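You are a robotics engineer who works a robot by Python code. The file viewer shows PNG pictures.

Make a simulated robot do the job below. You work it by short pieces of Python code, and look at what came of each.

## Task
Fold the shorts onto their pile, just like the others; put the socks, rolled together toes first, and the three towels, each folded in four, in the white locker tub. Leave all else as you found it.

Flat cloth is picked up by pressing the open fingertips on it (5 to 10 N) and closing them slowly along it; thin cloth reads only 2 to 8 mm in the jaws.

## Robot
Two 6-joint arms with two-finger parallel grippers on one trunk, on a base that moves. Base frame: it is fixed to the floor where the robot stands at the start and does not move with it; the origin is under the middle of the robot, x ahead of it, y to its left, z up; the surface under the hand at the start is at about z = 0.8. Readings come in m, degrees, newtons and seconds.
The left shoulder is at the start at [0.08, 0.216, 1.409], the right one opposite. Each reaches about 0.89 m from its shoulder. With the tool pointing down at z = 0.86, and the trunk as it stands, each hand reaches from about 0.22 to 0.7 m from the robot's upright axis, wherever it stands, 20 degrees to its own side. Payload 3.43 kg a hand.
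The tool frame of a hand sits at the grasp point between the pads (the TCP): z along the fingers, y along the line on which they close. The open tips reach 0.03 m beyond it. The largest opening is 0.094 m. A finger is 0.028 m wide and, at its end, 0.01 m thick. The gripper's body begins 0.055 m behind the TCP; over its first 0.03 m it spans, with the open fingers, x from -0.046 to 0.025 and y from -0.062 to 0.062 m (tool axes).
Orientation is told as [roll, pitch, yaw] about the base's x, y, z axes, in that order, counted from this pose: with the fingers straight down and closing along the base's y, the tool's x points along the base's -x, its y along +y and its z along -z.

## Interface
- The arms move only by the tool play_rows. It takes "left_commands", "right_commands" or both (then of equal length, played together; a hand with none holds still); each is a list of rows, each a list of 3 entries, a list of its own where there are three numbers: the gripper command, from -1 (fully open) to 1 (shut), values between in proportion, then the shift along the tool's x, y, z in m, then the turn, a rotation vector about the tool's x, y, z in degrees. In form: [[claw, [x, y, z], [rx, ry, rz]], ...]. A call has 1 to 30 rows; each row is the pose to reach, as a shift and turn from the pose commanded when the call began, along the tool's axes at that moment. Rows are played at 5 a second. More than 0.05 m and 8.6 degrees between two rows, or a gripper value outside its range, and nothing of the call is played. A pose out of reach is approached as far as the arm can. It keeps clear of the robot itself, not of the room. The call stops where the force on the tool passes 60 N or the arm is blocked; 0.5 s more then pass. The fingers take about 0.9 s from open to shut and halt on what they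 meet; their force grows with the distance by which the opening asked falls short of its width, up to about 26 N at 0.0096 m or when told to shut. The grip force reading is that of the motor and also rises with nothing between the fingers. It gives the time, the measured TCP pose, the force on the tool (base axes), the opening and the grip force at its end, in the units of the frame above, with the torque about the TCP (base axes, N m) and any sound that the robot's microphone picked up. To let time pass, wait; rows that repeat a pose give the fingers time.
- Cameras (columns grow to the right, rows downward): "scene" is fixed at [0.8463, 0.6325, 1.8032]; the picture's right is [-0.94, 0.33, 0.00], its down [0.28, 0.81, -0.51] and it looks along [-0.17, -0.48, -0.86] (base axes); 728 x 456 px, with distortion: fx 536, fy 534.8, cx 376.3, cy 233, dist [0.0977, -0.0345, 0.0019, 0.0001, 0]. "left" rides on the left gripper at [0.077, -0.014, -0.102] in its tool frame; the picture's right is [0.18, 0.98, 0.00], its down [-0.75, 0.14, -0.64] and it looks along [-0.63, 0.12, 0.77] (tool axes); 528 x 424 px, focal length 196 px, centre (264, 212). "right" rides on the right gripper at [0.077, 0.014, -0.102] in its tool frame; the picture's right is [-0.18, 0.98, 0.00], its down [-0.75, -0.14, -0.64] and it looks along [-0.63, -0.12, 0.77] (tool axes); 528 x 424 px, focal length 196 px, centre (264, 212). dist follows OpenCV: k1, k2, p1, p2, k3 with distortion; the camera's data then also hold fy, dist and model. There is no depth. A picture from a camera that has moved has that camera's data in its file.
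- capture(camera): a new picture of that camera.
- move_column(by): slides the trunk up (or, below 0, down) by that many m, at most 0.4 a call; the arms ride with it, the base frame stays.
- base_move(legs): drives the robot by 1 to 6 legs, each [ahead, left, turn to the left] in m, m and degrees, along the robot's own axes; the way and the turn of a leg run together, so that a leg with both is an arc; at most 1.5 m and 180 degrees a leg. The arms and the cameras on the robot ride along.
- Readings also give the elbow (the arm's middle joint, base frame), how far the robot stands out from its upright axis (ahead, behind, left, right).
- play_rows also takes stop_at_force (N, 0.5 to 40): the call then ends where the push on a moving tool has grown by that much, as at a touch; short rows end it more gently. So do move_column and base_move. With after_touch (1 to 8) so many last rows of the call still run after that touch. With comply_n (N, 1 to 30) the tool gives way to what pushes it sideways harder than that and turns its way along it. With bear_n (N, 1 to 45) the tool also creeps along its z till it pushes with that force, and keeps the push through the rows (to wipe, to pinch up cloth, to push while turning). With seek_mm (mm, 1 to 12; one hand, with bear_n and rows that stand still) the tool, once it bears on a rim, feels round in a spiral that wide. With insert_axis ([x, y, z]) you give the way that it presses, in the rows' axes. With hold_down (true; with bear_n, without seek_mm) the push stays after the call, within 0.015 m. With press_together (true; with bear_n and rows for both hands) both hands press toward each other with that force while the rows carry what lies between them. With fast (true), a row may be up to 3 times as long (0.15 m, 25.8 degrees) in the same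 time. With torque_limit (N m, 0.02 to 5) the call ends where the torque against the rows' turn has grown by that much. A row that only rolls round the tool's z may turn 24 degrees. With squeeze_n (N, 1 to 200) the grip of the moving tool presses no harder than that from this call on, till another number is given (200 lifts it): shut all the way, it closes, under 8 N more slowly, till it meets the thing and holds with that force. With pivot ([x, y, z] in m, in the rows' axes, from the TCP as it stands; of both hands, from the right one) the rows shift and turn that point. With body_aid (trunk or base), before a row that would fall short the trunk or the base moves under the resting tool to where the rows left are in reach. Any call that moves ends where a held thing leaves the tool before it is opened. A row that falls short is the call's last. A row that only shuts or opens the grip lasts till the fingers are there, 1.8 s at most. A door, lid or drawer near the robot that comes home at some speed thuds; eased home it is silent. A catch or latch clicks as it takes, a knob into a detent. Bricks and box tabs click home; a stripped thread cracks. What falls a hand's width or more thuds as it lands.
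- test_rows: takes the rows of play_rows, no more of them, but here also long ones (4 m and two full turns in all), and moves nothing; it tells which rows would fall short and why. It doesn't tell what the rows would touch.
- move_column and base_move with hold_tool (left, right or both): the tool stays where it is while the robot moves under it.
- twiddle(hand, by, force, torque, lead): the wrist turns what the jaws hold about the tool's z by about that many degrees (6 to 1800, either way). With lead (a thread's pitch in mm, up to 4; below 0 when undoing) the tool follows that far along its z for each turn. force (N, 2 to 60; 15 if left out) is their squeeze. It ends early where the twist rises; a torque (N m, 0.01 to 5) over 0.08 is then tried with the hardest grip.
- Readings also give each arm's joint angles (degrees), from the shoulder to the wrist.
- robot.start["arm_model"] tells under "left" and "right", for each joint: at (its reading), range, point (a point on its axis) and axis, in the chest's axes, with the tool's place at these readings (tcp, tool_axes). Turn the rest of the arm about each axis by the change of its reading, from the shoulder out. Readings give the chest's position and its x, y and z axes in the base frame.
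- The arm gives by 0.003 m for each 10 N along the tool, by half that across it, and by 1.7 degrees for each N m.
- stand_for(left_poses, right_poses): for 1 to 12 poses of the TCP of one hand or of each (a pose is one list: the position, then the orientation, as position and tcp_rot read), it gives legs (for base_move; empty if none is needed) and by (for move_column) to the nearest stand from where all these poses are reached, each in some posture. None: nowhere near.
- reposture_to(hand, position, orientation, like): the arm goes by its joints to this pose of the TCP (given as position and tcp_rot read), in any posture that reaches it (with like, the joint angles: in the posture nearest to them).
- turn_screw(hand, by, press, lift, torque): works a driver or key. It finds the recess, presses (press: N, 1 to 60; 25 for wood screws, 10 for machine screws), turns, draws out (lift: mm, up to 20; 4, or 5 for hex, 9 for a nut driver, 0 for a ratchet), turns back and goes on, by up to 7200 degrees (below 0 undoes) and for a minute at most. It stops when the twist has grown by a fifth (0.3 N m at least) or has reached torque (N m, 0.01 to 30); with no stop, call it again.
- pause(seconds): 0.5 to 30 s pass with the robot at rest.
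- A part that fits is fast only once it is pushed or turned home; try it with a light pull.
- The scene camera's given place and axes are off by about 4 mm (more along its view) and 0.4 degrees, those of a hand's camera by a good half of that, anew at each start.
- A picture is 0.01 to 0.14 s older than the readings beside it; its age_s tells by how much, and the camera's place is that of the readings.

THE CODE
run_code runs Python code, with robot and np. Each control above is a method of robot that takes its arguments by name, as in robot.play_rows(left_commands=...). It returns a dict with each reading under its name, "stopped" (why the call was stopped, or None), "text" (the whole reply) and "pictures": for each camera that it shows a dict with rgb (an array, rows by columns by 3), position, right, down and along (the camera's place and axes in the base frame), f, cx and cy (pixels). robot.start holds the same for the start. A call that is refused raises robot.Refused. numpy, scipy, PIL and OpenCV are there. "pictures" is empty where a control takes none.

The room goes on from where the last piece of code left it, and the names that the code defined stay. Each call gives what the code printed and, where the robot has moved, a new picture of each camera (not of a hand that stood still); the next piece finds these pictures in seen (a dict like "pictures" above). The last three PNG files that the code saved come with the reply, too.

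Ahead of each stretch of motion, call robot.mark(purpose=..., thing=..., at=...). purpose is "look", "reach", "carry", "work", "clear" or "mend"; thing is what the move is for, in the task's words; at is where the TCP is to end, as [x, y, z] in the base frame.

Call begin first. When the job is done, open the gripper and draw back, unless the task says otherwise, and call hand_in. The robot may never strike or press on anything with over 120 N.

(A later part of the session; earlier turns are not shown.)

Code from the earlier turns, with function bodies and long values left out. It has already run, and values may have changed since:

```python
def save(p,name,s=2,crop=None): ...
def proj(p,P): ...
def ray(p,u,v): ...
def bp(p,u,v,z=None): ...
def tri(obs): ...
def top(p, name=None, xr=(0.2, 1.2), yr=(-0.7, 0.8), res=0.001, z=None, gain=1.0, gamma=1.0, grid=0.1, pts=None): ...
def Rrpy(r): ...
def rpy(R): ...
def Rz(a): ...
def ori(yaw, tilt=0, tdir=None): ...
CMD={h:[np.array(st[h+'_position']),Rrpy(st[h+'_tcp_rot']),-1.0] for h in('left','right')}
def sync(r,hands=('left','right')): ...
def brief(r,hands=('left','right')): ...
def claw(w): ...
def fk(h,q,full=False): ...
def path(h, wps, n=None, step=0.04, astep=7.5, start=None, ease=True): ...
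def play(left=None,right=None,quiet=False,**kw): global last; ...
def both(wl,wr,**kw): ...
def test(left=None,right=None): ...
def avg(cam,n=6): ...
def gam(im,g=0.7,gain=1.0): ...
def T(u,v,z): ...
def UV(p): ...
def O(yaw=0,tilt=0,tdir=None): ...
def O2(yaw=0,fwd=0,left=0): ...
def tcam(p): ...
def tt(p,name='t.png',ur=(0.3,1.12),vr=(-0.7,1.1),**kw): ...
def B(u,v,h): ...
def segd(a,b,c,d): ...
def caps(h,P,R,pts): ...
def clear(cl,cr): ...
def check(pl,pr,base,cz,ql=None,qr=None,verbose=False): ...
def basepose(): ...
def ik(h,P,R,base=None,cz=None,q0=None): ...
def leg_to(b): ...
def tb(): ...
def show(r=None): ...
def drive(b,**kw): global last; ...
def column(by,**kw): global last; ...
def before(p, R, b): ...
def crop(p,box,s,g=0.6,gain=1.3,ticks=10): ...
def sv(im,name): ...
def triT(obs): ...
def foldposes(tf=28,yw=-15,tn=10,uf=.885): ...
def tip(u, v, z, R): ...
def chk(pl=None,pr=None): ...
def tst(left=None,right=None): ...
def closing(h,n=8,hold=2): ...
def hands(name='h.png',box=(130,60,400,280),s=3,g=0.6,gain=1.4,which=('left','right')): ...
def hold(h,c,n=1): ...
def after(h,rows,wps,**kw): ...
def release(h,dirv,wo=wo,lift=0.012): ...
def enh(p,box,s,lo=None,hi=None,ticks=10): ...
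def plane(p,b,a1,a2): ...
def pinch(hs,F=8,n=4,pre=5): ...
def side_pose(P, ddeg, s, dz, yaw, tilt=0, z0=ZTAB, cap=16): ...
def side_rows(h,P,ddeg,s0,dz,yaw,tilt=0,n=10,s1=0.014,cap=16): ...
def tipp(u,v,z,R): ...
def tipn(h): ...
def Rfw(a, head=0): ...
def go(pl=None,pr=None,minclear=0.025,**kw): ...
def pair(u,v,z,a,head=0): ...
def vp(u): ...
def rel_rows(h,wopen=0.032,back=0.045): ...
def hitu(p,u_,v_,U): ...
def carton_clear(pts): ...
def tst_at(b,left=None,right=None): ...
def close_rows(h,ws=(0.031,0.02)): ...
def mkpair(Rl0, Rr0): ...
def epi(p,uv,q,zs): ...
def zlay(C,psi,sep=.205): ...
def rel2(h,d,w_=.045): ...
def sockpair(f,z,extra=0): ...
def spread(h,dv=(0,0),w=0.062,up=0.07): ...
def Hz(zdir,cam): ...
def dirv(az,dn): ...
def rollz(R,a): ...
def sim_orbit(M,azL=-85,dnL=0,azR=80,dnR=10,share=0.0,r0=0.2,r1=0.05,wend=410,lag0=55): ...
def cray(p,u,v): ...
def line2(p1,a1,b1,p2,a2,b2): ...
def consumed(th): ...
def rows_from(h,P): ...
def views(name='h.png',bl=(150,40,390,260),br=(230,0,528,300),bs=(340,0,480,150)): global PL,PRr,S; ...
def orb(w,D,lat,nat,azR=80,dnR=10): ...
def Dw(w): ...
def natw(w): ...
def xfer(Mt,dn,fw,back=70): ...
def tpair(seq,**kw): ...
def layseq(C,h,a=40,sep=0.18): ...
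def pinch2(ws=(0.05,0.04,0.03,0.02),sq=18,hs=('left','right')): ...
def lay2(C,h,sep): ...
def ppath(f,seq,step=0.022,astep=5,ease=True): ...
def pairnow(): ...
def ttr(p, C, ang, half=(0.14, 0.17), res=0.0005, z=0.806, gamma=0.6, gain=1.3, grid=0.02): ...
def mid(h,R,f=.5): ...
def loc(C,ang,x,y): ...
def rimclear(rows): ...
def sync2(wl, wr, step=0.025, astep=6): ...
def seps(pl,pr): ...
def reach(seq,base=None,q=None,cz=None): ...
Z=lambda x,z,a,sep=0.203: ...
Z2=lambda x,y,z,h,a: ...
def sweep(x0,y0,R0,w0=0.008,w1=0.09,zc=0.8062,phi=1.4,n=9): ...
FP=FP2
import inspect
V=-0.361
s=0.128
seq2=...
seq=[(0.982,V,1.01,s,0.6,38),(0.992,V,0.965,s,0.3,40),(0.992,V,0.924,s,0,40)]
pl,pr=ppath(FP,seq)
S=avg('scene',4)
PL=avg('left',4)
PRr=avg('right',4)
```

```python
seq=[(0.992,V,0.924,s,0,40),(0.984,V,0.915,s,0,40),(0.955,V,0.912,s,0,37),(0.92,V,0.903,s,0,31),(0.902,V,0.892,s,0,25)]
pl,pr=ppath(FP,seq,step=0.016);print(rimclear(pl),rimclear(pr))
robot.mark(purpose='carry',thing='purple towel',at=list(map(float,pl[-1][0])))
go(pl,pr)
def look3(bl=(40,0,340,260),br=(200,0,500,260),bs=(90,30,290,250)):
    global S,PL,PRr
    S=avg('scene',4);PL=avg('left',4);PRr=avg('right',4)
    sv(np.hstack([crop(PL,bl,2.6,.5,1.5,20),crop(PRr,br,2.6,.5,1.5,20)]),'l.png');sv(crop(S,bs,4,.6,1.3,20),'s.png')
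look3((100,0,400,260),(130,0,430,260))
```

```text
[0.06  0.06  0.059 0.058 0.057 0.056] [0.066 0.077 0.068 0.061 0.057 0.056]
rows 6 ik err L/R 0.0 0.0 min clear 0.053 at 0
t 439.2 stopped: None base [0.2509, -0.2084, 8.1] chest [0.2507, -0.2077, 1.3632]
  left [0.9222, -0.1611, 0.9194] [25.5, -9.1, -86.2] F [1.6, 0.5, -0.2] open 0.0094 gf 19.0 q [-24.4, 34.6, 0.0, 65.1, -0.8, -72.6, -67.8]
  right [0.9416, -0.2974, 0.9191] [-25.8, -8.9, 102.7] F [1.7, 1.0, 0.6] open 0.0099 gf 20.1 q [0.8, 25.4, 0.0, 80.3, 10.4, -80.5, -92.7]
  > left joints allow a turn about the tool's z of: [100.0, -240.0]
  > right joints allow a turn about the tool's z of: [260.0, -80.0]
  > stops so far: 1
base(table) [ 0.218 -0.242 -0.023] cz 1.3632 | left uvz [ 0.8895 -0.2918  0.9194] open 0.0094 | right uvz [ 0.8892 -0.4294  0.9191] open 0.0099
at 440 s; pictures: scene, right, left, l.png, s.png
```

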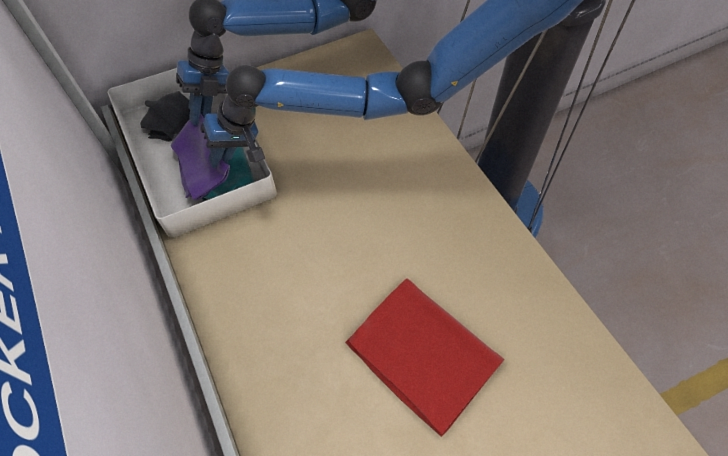

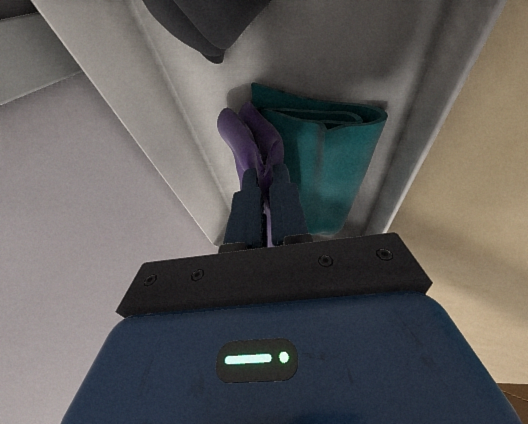

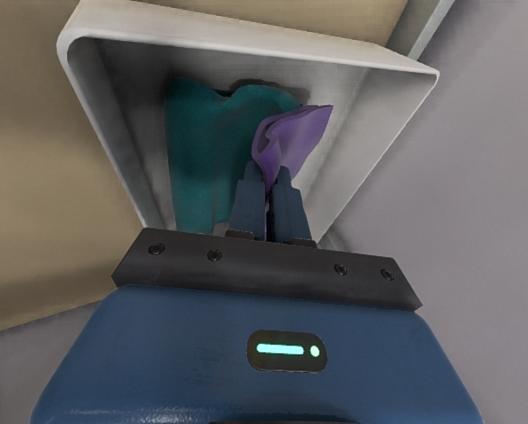

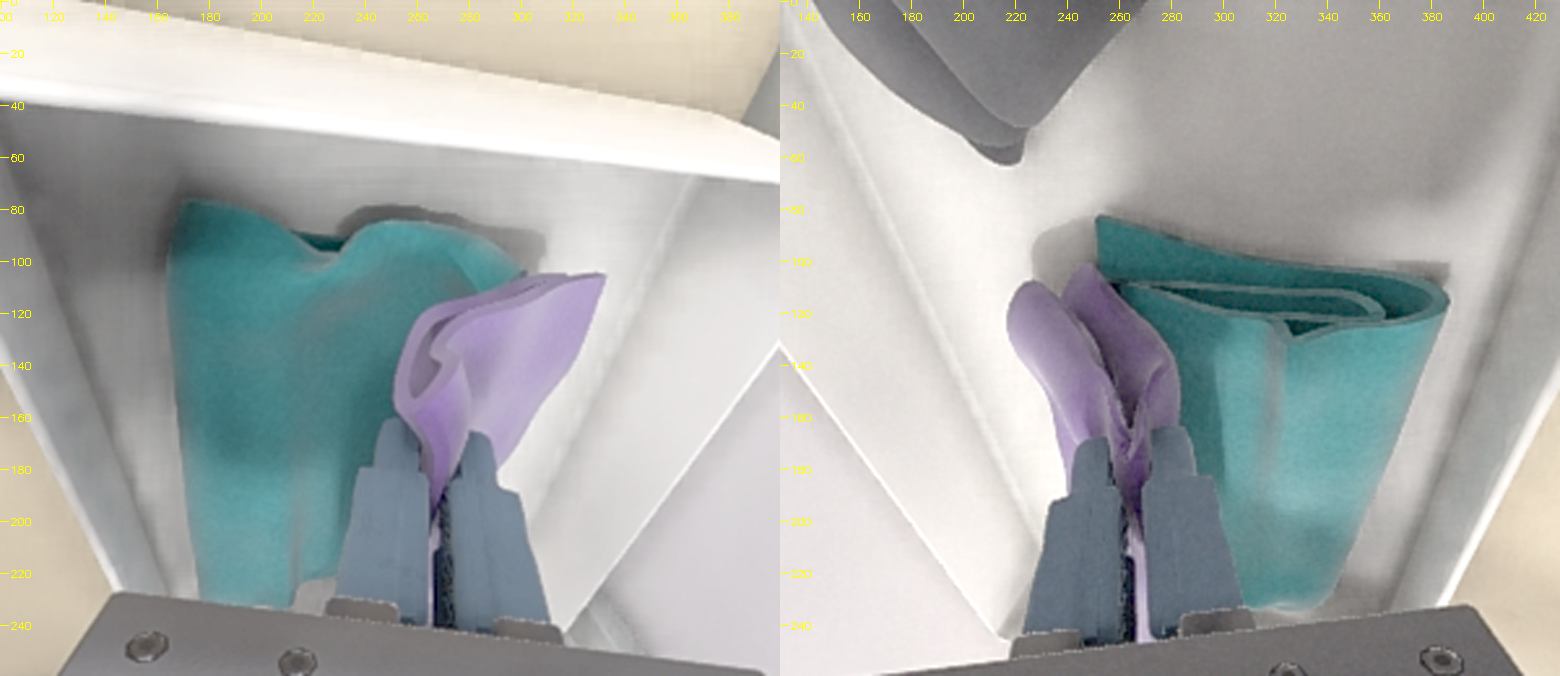

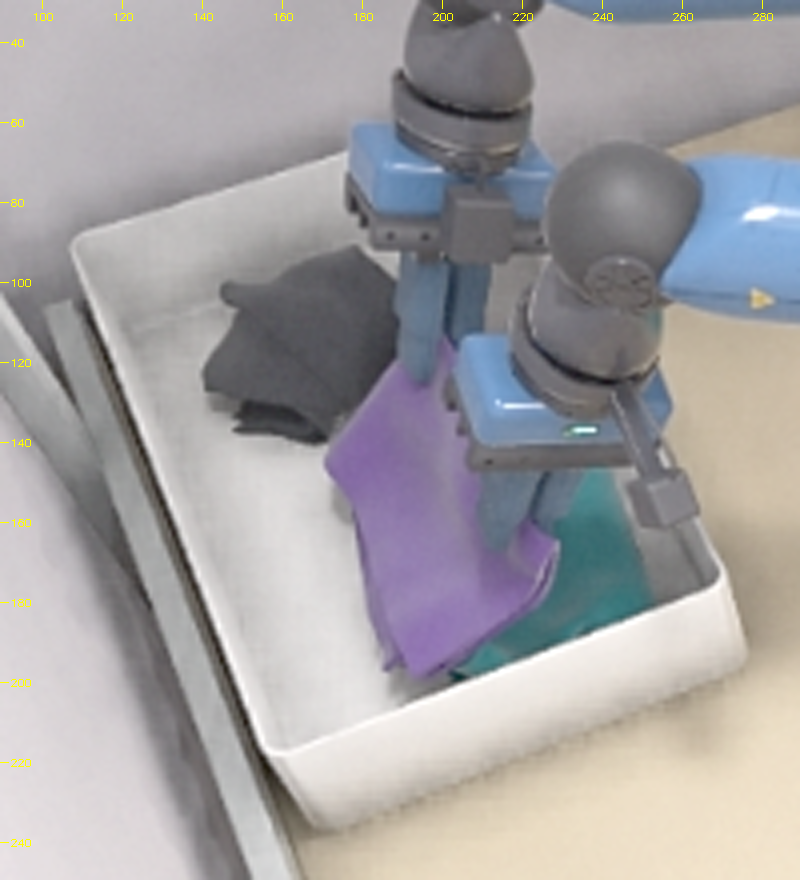

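```python
print(triT([(PL,333,105),(S,193,198)]))
print(triT([(PL,319,105),(S,186,196)]))
print(triT([(PRr,219,118),(S,171,145)]))
print(pairnow())
for rel in [[(0.868,V,0.848,s,0,4)],[(0.862,V,0.848,s,0,0)],[(0.856,V,0.85,s,0,-2)],[(0.856,V,0.88,s,0,0)]]:
    a,b=FP(*rel[0]);print(rel,rimclear([(a[0],a[1],claw(0.03))]),rimclear([(b[0],b[1],claw(0.03))]));reach(rel)
```

```text
(array([ 0.972 , -0.2545,  0.8593]), [0.0021, 0.0021])
(array([ 0.9815, -0.2711,  0.8404]), [0.0064, 0.0064])
(array([ 0.9722, -0.441 ,  0.8325]), [0.0021, 0.0021])
(np.float64(0.902), np.float64(-0.36065), np.float64(0.89255), 0.12730015710909398, -0.09001686154205402, 0)
[(0.868, -0.361, 0.848, 0.128, 0, 4)] [0.018] [0.018]
[ 0.868 -0.361  0.848  0.128  0.     4.   ] 0.0 [-22.6  45.7   0.   40.4   7.9 -78.7 -68.8] 0.0 [  0.9  34.2   0.   61.5  10.1 -91.8 -90.6] 0.053
[(0.862, -0.361, 0.848, 0.128, 0, 0)] [0.014] [0.014]
[ 0.862 -0.361  0.848  0.128  0.     0.   ] 0.0 [-22.2  49.1   0.   33.9   9.4 -79.4 -69.2] 0.0 [  0.9  36.3   0.   57.8  10.  -94.2 -90.1] 0.053
[(0.856, -0.361, 0.85, 0.128, 0, -2)] [0.008] [0.008]
[ 0.856 -0.361  0.85   0.128  0.    -2.   ] 0.0 [-22.1  49.8   0.   33.1  10.1 -81.  -69.1] 0.0 [  0.8  36.8   0.   57.3  10.  -96.2 -89.8] 0.053
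[(0.856, -0.361, 0.88, 0.128, 0, 0)] [0.008] [0.008]
[ 0.856 -0.361  0.88   0.128  0.     0.   ] 0.0 [-22.4  45.6   0.   46.6   9.2 -88.4 -67.5] 0.0 [   0.9   35.2    0.    65.5   10.2 -100.7  -89. ] 0.053
at 440 s; pictures: none, as the robot has not moved
```

```python
seq=[(0.902,V,0.892,s,0,25),(0.885,V,0.874,s,0,17),(0.874,V,0.856,s,0,9),(0.871,V,0.846,s,0,5)]
pl,pr=ppath(FP,seq,step=0.014);print(rimclear(pl),rimclear(pr))
robot.mark(purpose='carry',thing='purple towel',at=list(map(float,pl[-1][0])))
go(pl,pr)
look3((130,0,430,260),(100,0,400,260))
```

```text
[0.053 0.043 0.036 0.035] [0.053 0.043 0.036 0.035]
rows 4 ik err L/R 0.0 0.0 min clear 0.053 at 0
t 441.3 stopped: None base [0.251, -0.2084, 8.1] chest [0.2503, -0.2075, 1.3632]
  left [0.9022, -0.1638, 0.8773] [5.0, -10.2, -82.8] F [0.8, 0.1, 0.3] open 0.0094 gf 19.2 q [-22.5, 45.8, 0.0, 40.3, 7.8, -77.8, -69.2]
  right [0.9204, -0.2999, 0.877] [-5.1, -10.0, 99.2] F [-0.1, 1.0, 1.8] open 0.0095 gf 19.4 q [0.8, 33.9, 0.0, 61.9, 10.1, -90.9, -90.7]
  > left joints allow a turn about the tool's z of: [100.0, -240.0]
  > right joints allow a turn about the tool's z of: [260.0, -80.0]
  > stops so far: 1
base(table) [ 0.218 -0.241 -0.028] cz 1.3632 | left uvz [ 0.8694 -0.2916  0.8773] open 0.0094 | right uvz [ 0.8678 -0.4289  0.877 ] open 0.0095
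at 441 s; pictures: scene, right, left, l.png, s.png
```

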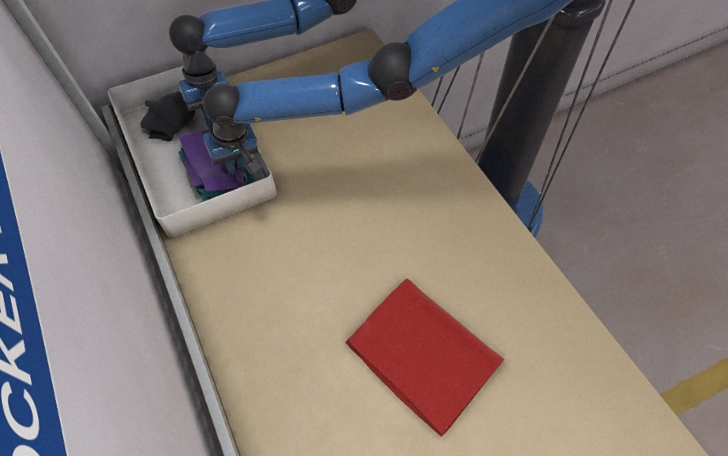

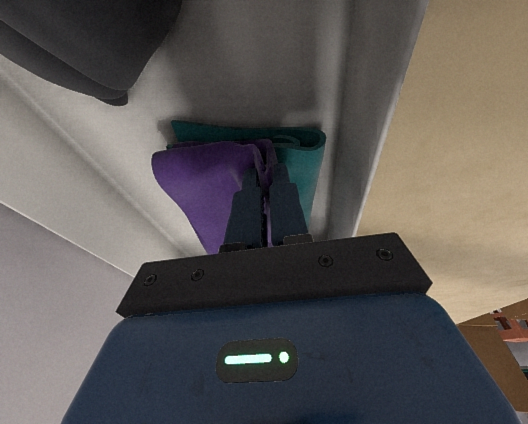

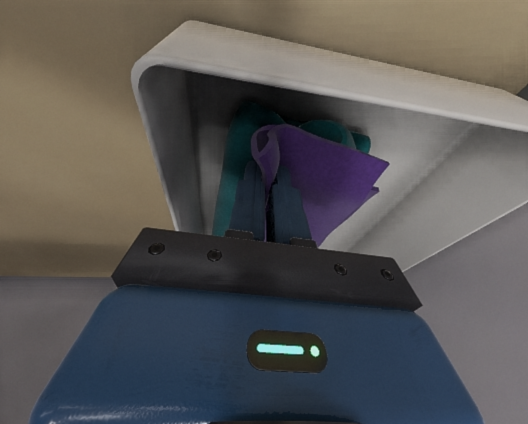

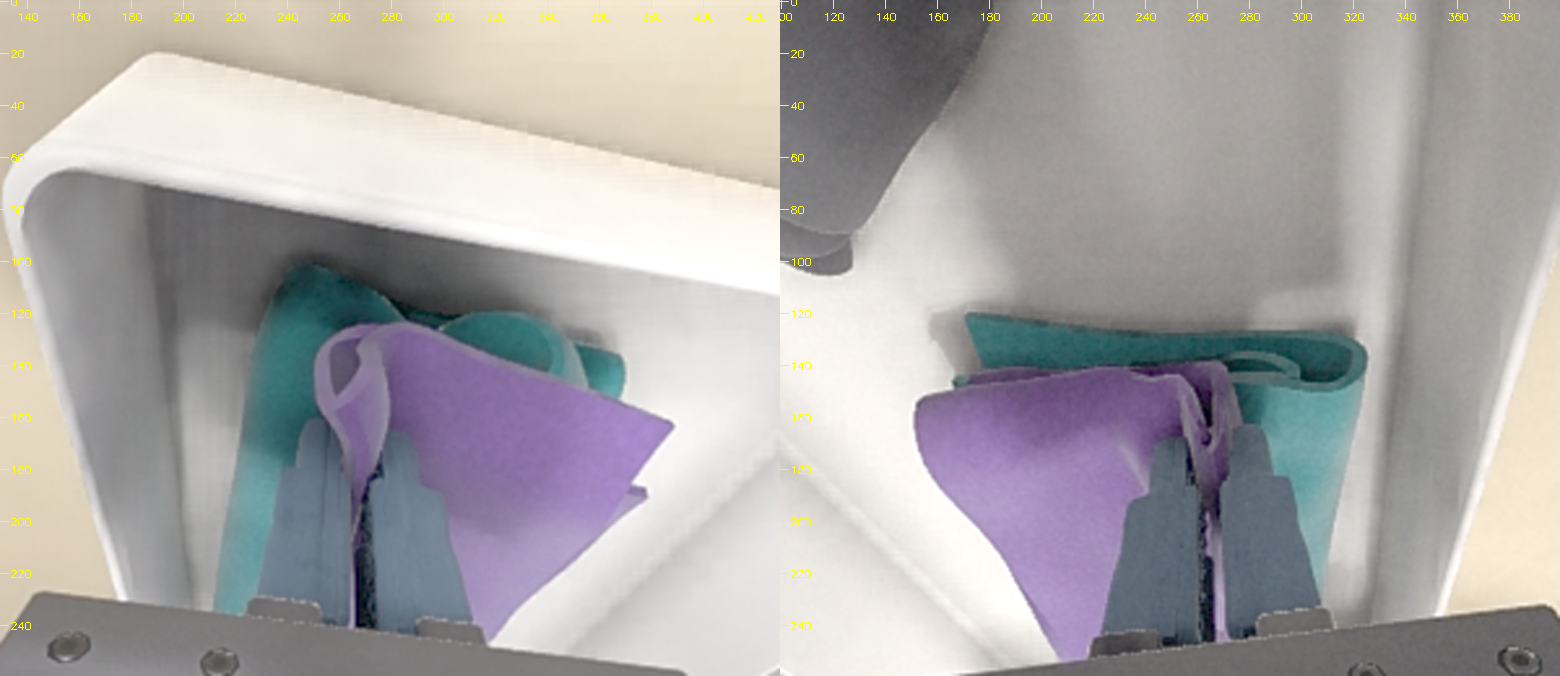

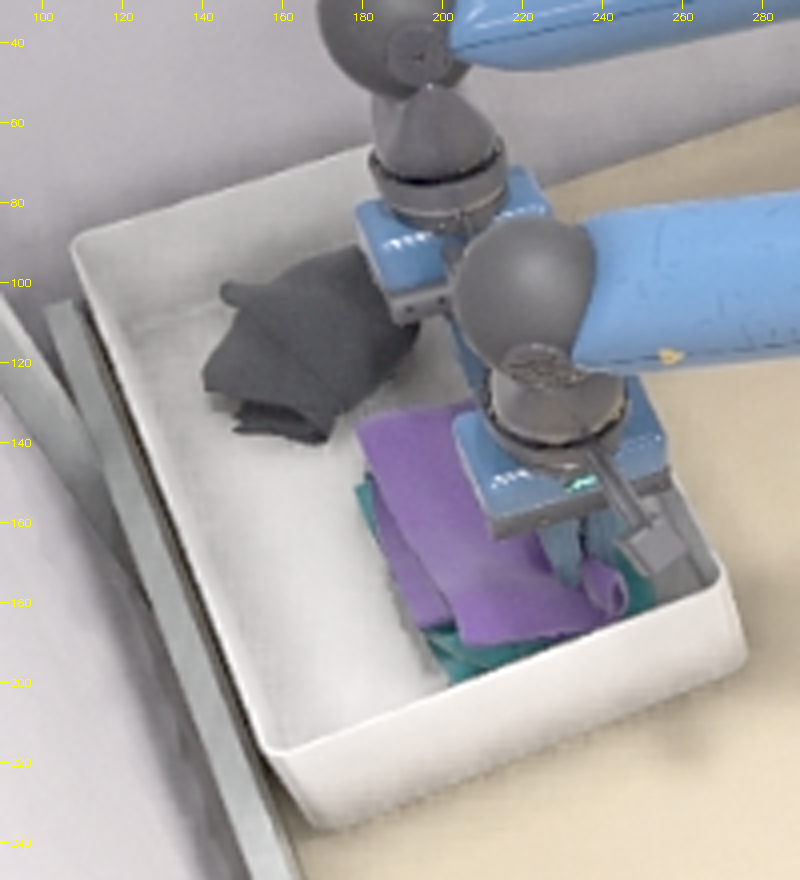

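```python
def wc(P,w): return [(p,R,claw(w)) for p,R,c in P]
def FPw(u,v,z,sep,head,a,w):
    l,r=FP(u,v,z,sep,head,a);return (l[0],l[1],claw(w)),(r[0],r[1],claw(w))
rel=[(0.868,V,0.846,s,0,4,0.016),(0.864,V,0.846,s,0,2,0.024),(0.861,V,0.847,s,0,1,0.03),(0.860,V,0.848,s,0,1,0.032)]
Q=[FPw(*x) for x in rel];pl=[q[0] for q in Q];pr=[q[1] for q in Q]
a,b=ppath(FPw,[rel[-1],(0.860,V,0.87,s,0,1,0.032),(0.859,V,0.90,s,0,2,0.034),(0.852,V,0.945,s,0,5,0.04)],step=0.02)
pl+=a;pr+=b
print(rimclear(pl),rimclear(pr))
robot.mark(purpose='clear',thing='purple towel',at=list(map(float,pl[-1][0])))
if min(rimclear(pl).min(),rimclear(pr).min())>=0.009: go(pl,pr)
look3((130,0,430,260),(100,0,400,260))
```

```text
[0.024 0.018 0.012 0.01  0.011 0.01  0.024 0.042 0.057] [0.024 0.018 0.012 0.01  0.011 0.01  0.024 0.042 0.057]
rows 9 ik err L/R 0.0 0.0 min clear 0.053 at 0
t 443.8 stopped: None base [0.2509, -0.2084, 8.1] chest [0.2508, -0.2077, 1.3632]
  left [0.8822, -0.1663, 0.9755] [5.0, -10.1, -82.7] F [0.5, 0.2, 0.5] open 0.0398 gf 0.0 q [-23.2, 41.3, 0.0, 66.5, 7.5, -99.1, -65.5]
  right [0.9017, -0.3033, 0.9743] [-5.2, -10.1, 99.1] F [-0.3, 0.5, 0.2] open 0.0405 gf 0.0 q [0.9, 32.9, 0.0, 81.3, 10.8, -109.0, -87.3]
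  > left joints allow a turn about the tool's z of: [100.0, -230.0]
  > right joints allow a turn about the tool's z of: [260.0, -80.0]
  > stops so far: 1
base(table) [ 0.218 -0.242 -0.023] cz 1.3632 | left uvz [ 0.8492 -0.2912  0.9755] open 0.0398 | right uvz [ 0.8488 -0.4295  0.9743] open 0.0405
at 444 s; pictures: scene, right, left, l.png, s.png
```

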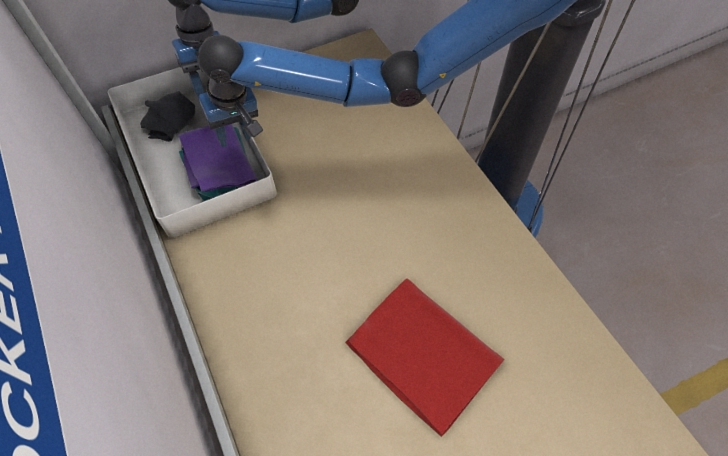

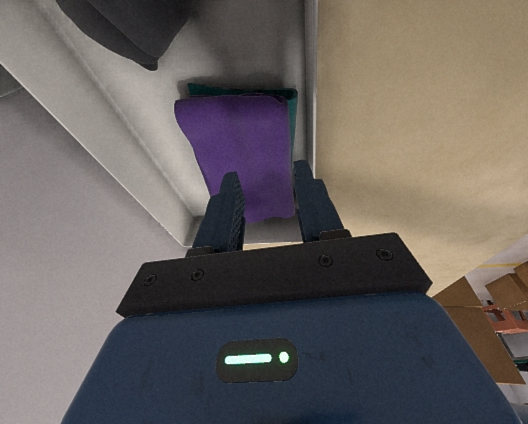

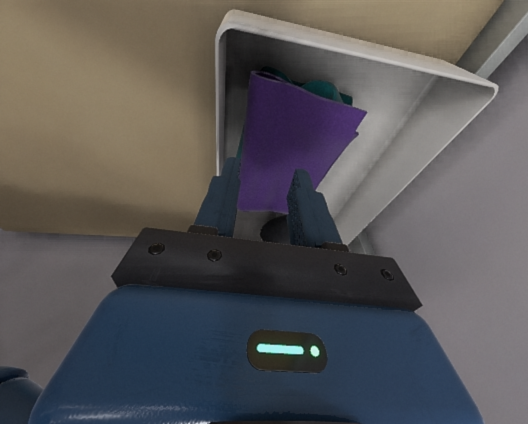

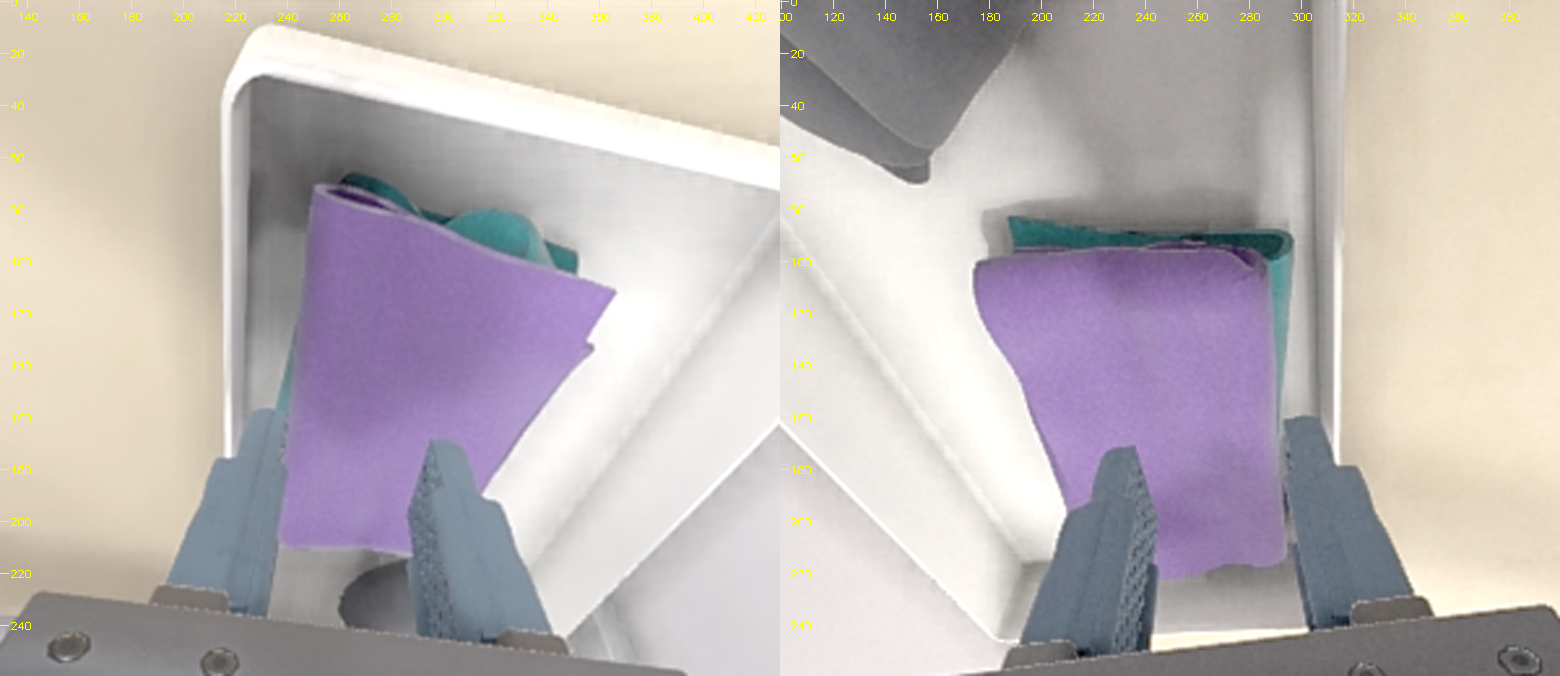

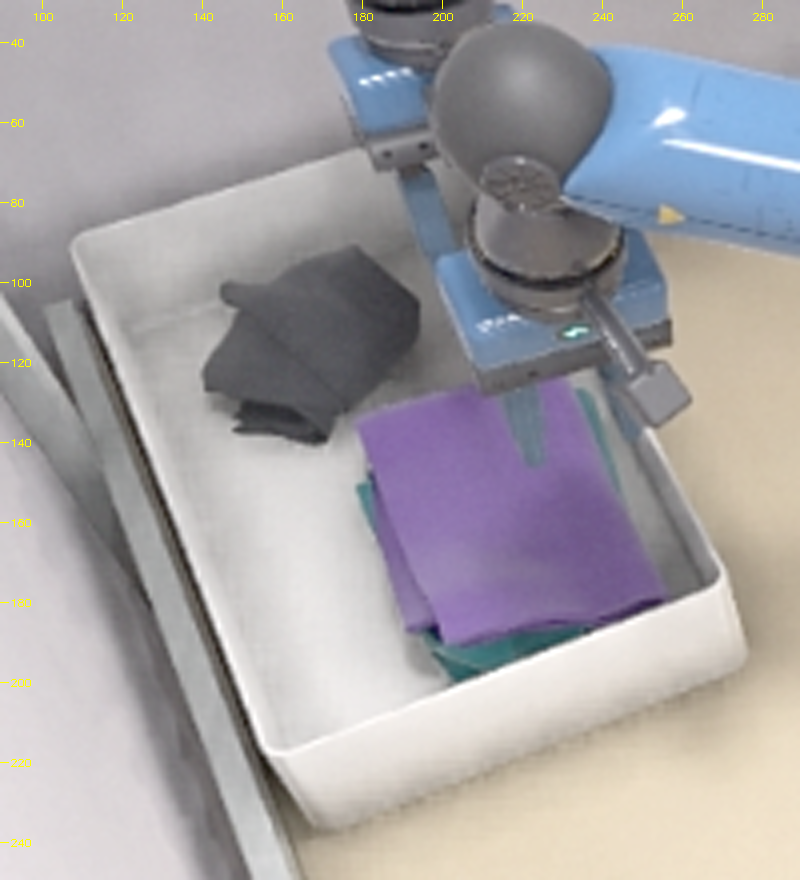

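```python
print('far-open top',triT([(PL,366,111.5),(S,200,190.5)]))
print('far-open bottom',triT([(PL,358,133),(S,191.5,187.5)]))
print('near-open',triT([(PL,251,70),(S,255.5,179)]))
print('far-closed',triT([(PRr,175,102),(S,179,136)]))
print('near-closed',triT([(PRr,286,104),(PL,238,209)]))
print('near-open2',triT([(PRr,293,214),(PL,251,71)]))
Cr=np.array([0.694,0.247])
sv(ttr(S,Cr,20,half=(0.14,0.17)),'t.png')
sv(crop(S,(330,265,520,450),5,.6,1.3,20),'s.png')
```

```text
far-open top (array([ 0.9536, -0.2634,  0.8634]), [0.0025, 0.0025])
far-open bottom (array([ 0.9675, -0.2917,  0.8492]), [0.0031, 0.0031])
near-open (array([ 0.8367, -0.2562,  0.8382]), [0.0015, 0.0015])
far-closed (array([ 0.9485, -0.4546,  0.8371]), [0.0026, 0.0026])
near-closed (array([ 0.8365, -0.4414,  0.8562]), [0.0044, 0.0044])
near-open2 (array([ 0.838 , -0.2557,  0.8449]), [0.0001, 0.0001])
at 444 s; pictures: t.png, s.png
```

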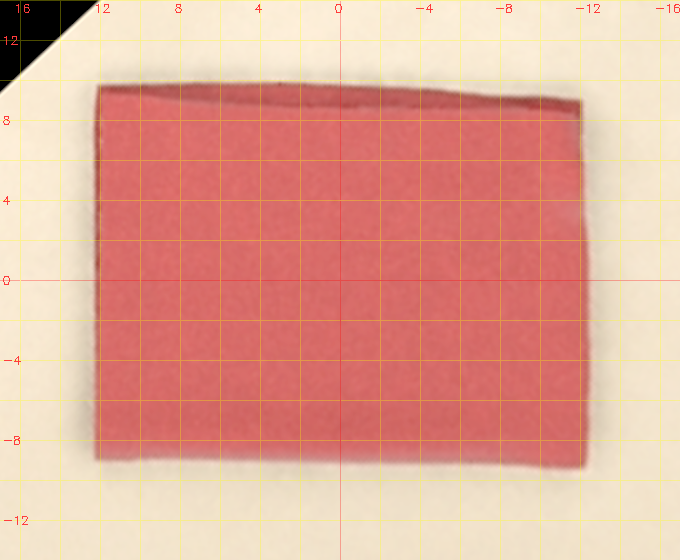

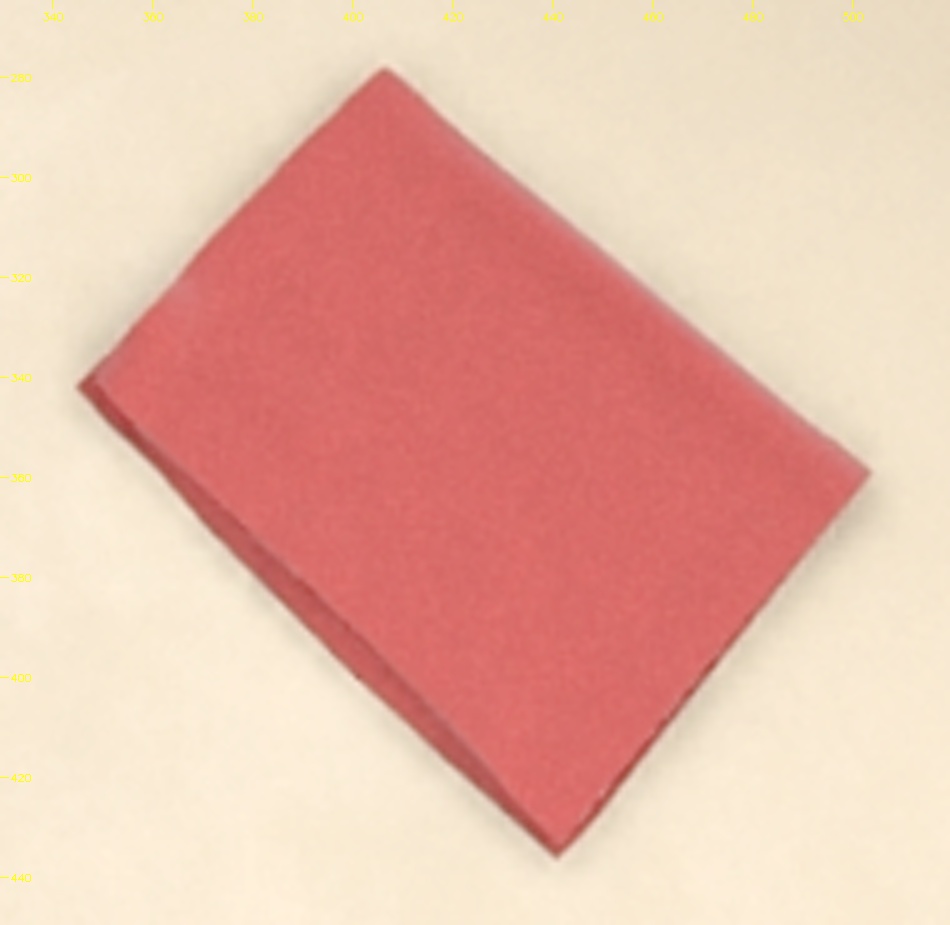

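```python
for b in [(0.139,0.242,0),(0.15,0.20,0),(0.16,0.22,0),(0.139,0.18,0)]:
    print(b);reach([(0.694,0.247,0.809,0.128,-70,0),(0.694,0.247,0.85,0.128,-70,0),(0.70,0.24,0.95,0.128,-60,0)],B(*b))
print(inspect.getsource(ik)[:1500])
```

```text
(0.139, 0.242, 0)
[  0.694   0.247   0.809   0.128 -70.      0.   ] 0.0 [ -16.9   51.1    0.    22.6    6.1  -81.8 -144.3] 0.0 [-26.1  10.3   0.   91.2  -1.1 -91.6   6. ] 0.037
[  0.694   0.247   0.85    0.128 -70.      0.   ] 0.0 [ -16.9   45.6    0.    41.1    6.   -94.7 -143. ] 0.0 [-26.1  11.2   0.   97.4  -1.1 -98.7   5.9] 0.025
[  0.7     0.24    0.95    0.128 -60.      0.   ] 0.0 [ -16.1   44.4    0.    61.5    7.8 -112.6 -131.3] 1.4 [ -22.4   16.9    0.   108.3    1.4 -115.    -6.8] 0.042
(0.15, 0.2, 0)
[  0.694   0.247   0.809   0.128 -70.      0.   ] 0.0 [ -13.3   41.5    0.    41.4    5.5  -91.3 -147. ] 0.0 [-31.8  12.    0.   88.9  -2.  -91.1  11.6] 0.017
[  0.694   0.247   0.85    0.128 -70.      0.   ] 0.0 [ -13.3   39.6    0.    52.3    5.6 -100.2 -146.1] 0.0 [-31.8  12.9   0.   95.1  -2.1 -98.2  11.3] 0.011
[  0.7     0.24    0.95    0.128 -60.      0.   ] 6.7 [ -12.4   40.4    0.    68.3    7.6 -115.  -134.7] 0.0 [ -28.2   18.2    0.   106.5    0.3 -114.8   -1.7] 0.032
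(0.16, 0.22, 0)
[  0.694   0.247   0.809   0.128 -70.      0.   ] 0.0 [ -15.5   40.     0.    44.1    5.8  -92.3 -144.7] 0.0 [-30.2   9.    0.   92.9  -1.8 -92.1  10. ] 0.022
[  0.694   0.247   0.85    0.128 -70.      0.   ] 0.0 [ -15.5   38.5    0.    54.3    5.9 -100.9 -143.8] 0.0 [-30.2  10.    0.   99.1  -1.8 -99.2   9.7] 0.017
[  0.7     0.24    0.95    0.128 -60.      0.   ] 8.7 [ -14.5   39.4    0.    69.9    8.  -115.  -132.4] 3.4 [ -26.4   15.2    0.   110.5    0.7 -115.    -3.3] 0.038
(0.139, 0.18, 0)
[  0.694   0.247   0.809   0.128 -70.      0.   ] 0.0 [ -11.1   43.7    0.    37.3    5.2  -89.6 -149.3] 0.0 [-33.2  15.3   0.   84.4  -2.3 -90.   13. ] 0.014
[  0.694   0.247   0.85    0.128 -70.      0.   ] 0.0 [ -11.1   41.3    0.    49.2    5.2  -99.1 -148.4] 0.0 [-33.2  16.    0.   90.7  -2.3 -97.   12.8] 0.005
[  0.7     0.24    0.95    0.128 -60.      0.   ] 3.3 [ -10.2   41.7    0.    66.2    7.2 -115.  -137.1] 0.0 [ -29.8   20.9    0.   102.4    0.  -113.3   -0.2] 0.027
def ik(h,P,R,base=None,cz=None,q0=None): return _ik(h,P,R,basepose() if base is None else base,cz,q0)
at 444 s; pictures: none, as the robot has not moved
```

```python
for b in [(0.15,0.26,0),(0.16,0.27,0),(0.14,0.27,-5),(0.135,0.27,-10),(0.125,0.25,-10),(0.12,0.22,-10),(0.115,0.20,-12)]:
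    print(b);reach([(0.694,0.247,0.805,0.128,-70,0),(0.694,0.247,0.85,0.128,-70,0),(0.71,0.24,0.92,0.128,-55,5)],B(*b))
```

```text
(0.15, 0.26, 0)
[  0.694   0.247   0.805   0.128 -70.      0.   ] 0.0 [ -18.9   48.8    0.    26.5    6.3  -83.2 -142.3] 0.0 [-24.5   7.4   0.   94.2  -0.8 -91.7   4.4] 0.04
[  0.694   0.247   0.85    0.128 -70.      0.   ] 0.0 [ -18.9   44.1    0.    44.     6.3  -95.9 -140.9] 0.0 [-24.5   8.5   0.  101.   -0.8 -99.5   4.3] 0.029
[  0.71    0.24    0.92    0.128 -55.      5.   ] 0.0 [ -16.    39.7    0.    64.5   11.4 -106.4 -126.4] 0.0 [ -21.7   13.4    0.   107.4   -2.7 -109.9  -14.9] 0.053
(0.16, 0.27, 0)
[  0.694   0.247   0.805   0.128 -70.      0.   ] 0.0 [ -20.2   45.7    0.    32.6    6.5  -86.  -140.7] 0.0 [-23.8   5.3   0.   96.8  -0.7 -92.1   3.7] 0.039
[  0.694   0.247   0.85    0.128 -70.      0.   ] 0.0 [ -20.2   42.4    0.    47.2    6.5  -97.2 -139.5] 0.0 [ -23.8    6.5    0.   103.5   -0.7 -100.1    3.6] 0.032
[  0.71    0.24    0.92    0.128 -55.      5.   ] 0.0 [ -17.2   38.4    0.    66.9   11.5 -107.2 -125. ] 0.0 [ -20.9   11.6    0.   110.    -2.5 -110.6  -15.7] 0.053
(0.14, 0.27, -5)
[  0.694   0.247   0.805   0.128 -70.      0.   ] 0.0 [ -14.4   45.2    0.    33.6    6.3  -86.6 -141.4] 0.0 [-27.4  11.4   0.   89.   -0.4 -90.4   2.4] 0.037
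[  0.694   0.247   0.85    0.128 -70.      0.   ] 0.0 [ -14.4   42.     0.    47.9    6.4  -97.6 -140.2] 0.0 [-27.4  12.4   0.   95.8  -0.4 -98.2   2.3] 0.03
[  0.71    0.24    0.92    0.128 -55.      5.   ] 0.0 [ -11.5   38.3    0.    67.2   11.5 -107.5 -125.7] 0.0 [ -24.8   17.2    0.   102.    -2.2 -108.2  -16.6] 0.053
(0.135, 0.27, -10)
[  0.694   0.247   0.805   0.128 -70.      0.   ] 0.0 [  -8.9   40.     0.    43.4    6.3  -91.2 -141.4] 0.0 [-31.8  15.4   0.   83.5  -0.3 -88.9   1.7] 0.033
[  0.694   0.247   0.85    0.128 -70.      0.   ] 0.0 [  -8.9   38.3    0.    54.7    6.4 -100.8 -140.3] 0.0 [-31.8  16.2   0.   90.5  -0.3 -96.7   1.7] 0.028
[  0.71    0.24    0.92    0.128 -55.      5.   ] 0.0 [  -5.9   35.5    0.    72.1   11.6 -109.7 -125.8] 0.0 [ -29.3   20.8    0.    96.5   -2.1 -106.3  -17. ] 0.053
(0.125, 0.25, -10)
[  0.694   0.247   0.805   0.128 -70.      0.   ] 0.0 [  -6.7   41.     0.    41.5    6.   -90.6 -143.6] 0.0 [-33.6  18.3   0.   79.4  -0.6 -87.7   3.5] 0.027
[  0.694   0.247   0.85    0.128 -70.      0.   ] 0.0 [  -6.7   39.1    0.    53.3    6.1 -100.3 -142.6] 0.0 [-33.6  18.9   0.   86.5  -0.6 -95.5   3.5] 0.021
[  0.71    0.24    0.92    0.128 -55.      5.   ] 0.0 [  -3.6   36.3    0.    70.6   11.5 -109.5 -128.2] 0.0 [ -31.1   23.2    0.    92.7   -2.5 -105.   -15.2] 0.05
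(0.12, 0.22, -10)
[  0.694   0.247   0.805   0.128 -70.      0.   ] 0.0 [  -3.7   40.1    0.    43.2    5.5  -91.7 -146.5] 0.0 [-36.6  21.3   0.   74.9  -1.1 -86.2   6.6] 0.018
[  0.694   0.247   0.85    0.128 -70.      0.   ] 0.0 [  -3.7   38.3    0.    54.6    5.6 -101.2 -145.6] 0.0 [-36.6  21.7   0.   82.3  -1.1 -94.1   6.4] 0.012
[  0.71    0.24    0.92    0.128 -55.      5.   ] 0.0 [  -0.5   36.1    0.    71.    11.3 -110.3 -131.3] 0.0 [ -34.2   25.7    0.    88.8   -3.  -103.7  -12.3] 0.043
(0.115, 0.2, -12)
[  0.694   0.247   0.805   0.128 -70.      0.   ] 0.0 [   0.6   38.1    0.    46.9    5.2  -93.5 -148.7] 0.0 [-40.1  25.2   0.   68.8  -1.4 -84.1   8.1] 0.01
[  0.694   0.247   0.85    0.128 -70.      0.   ] 0.0 [   0.6   36.7    0.    57.5    5.3 -102.7 -147.8] 0.0 [-40.1  25.4   0.   76.6  -1.4 -92.1   7.9] 0.004
[  0.71    0.24    0.92    0.128 -55.      5.   ] 0.0 [   3.9   35.1    0.    72.9   11.2 -111.5 -133.5] 0.0 [ -37.7   28.9    0.    83.4   -3.3 -101.6  -10.7] 0.036
at 444 s; pictures: none, as the robot has not moved
```

```python
s=0.128
tgt=(0.694,0.247,0.85,s,-70,0)
robot.mark(purpose='reach',thing='red towel',at=list(map(float,FP(*tgt)[0][0])))
drive(B(0.155,0.265,0))
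p0=pairnow();print(p0)
seq=[(p0[0],p0[1],p0[2],p0[3],p0[4],5,0.04),(0.745,0.2,0.915,s+.004,-30,3,0.055),(0.705,0.236,0.875,s+.004,-60,0,0.068),(0.694,0.247,0.848,s,-70,0,0.072)]
pl,pr=ppath(FPw,seq,step=0.03,astep=6.5)
print(len(pl),tst(pl,pr)[:300]);o=chk(pl,pr);print(o[:,2])
```

```text
t 446.9 stopped: None base [0.1122, 0.2865, 8.1] chest [0.1149, 0.2849, 1.3633]
  left [0.7471, 0.3257, 0.9755] [5.1, -10.3, -82.7] F [0.2, 1.5, 0.9] open 0.0398 gf 0.0 q [-23.2, 41.3, 0.0, 66.3, 7.5, -99.0, -65.6]
  right [0.7663, 0.1889, 0.9751] [-5.2, -10.0, 99.1] F [0.3, 0.4, 0.2] open 0.0405 gf 0.0 q [0.9, 32.9, 0.0, 81.3, 10.8, -109.0, -87.3]
  > stops so far: 1
base(table) [ 0.155  0.265 -0.017] cz 1.3633 | left uvz [0.7861 0.2151 0.9755] open 0.0398 | right uvz [0.7855 0.077  0.9751] open 0.0405
(np.float64(0.7884), np.float64(0.14595), np.float64(0.9459), 0.12750141175688998, -0.26962520740740104, 0)
11 every row is in reach
rows 11 ik err L/R 0.0 0.0 min clear 0.031 at 10
[0.053 0.055 0.056 0.056 0.057 0.057 0.057 0.057 0.057 0.043 0.031]
at 447 s; pictures: scene, right, left
```

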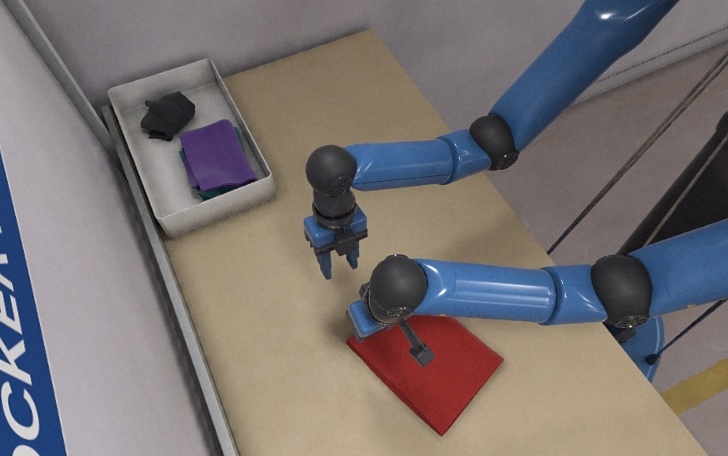

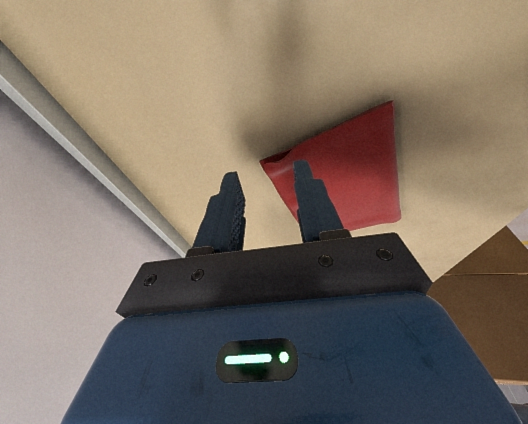

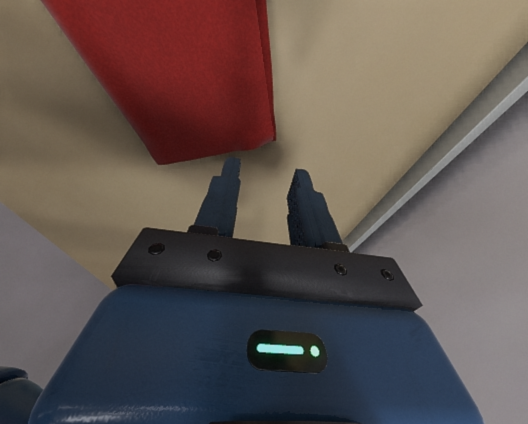

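```python
S_tub=avg('scene',6)
go(pl,pr)
S=avg('scene',4);PL=avg('left',4);PRr=avg('right',4)
sv(np.hstack([ttr(PL,Cr,20,half=(0.14,0.15)),ttr(PRr,Cr,20,half=(0.14,0.15))]),'t.png')
sv(crop(S_tub,(90,30,290,250),4,.6,1.3,20),'s.png')
print(tipn('left'),tipn('right'))
```

```text
rows 11 ik err L/R 0.0 0.0 min clear 0.031 at 10
t 450.1 stopped: None base [0.1123, 0.286, 8.1] chest [0.1158, 0.2823, 1.3632]
  left [0.7117, 0.3755, 0.8769] [-0.2, -10.1, -151.8] F [1.3, 0.5, 0.8] open 0.0719 gf 0.1 q [-19.5, 43.1, 0.0, 45.5, 6.3, -96.5, -140.3]
  right [0.5916, 0.3101, 0.8766] [-0.1, -9.9, 28.3] F [1.1, -0.6, -0.1] open 0.0716 gf 0.0 q [-24.3, 7.7, 0.0, 101.6, -0.9, -99.4, 4.0]
  > left joints allow a turn about the tool's z of: [30.0, -310.0]
  > right joints allow a turn about the tool's z of: [160.0, -170.0]
  > stops so far: 1
base(table) [ 0.155  0.263 -0.017] cz 1.3632 | left uvz [0.7582 0.2695 0.8769] open 0.0719 | right uvz [0.63   0.222  0.8766] open 0.0716
[0.7532 0.2678 0.8474] [0.6348 0.2237 0.847 ]
at 450 s; pictures: scene, right, left, t.png, s.png
```

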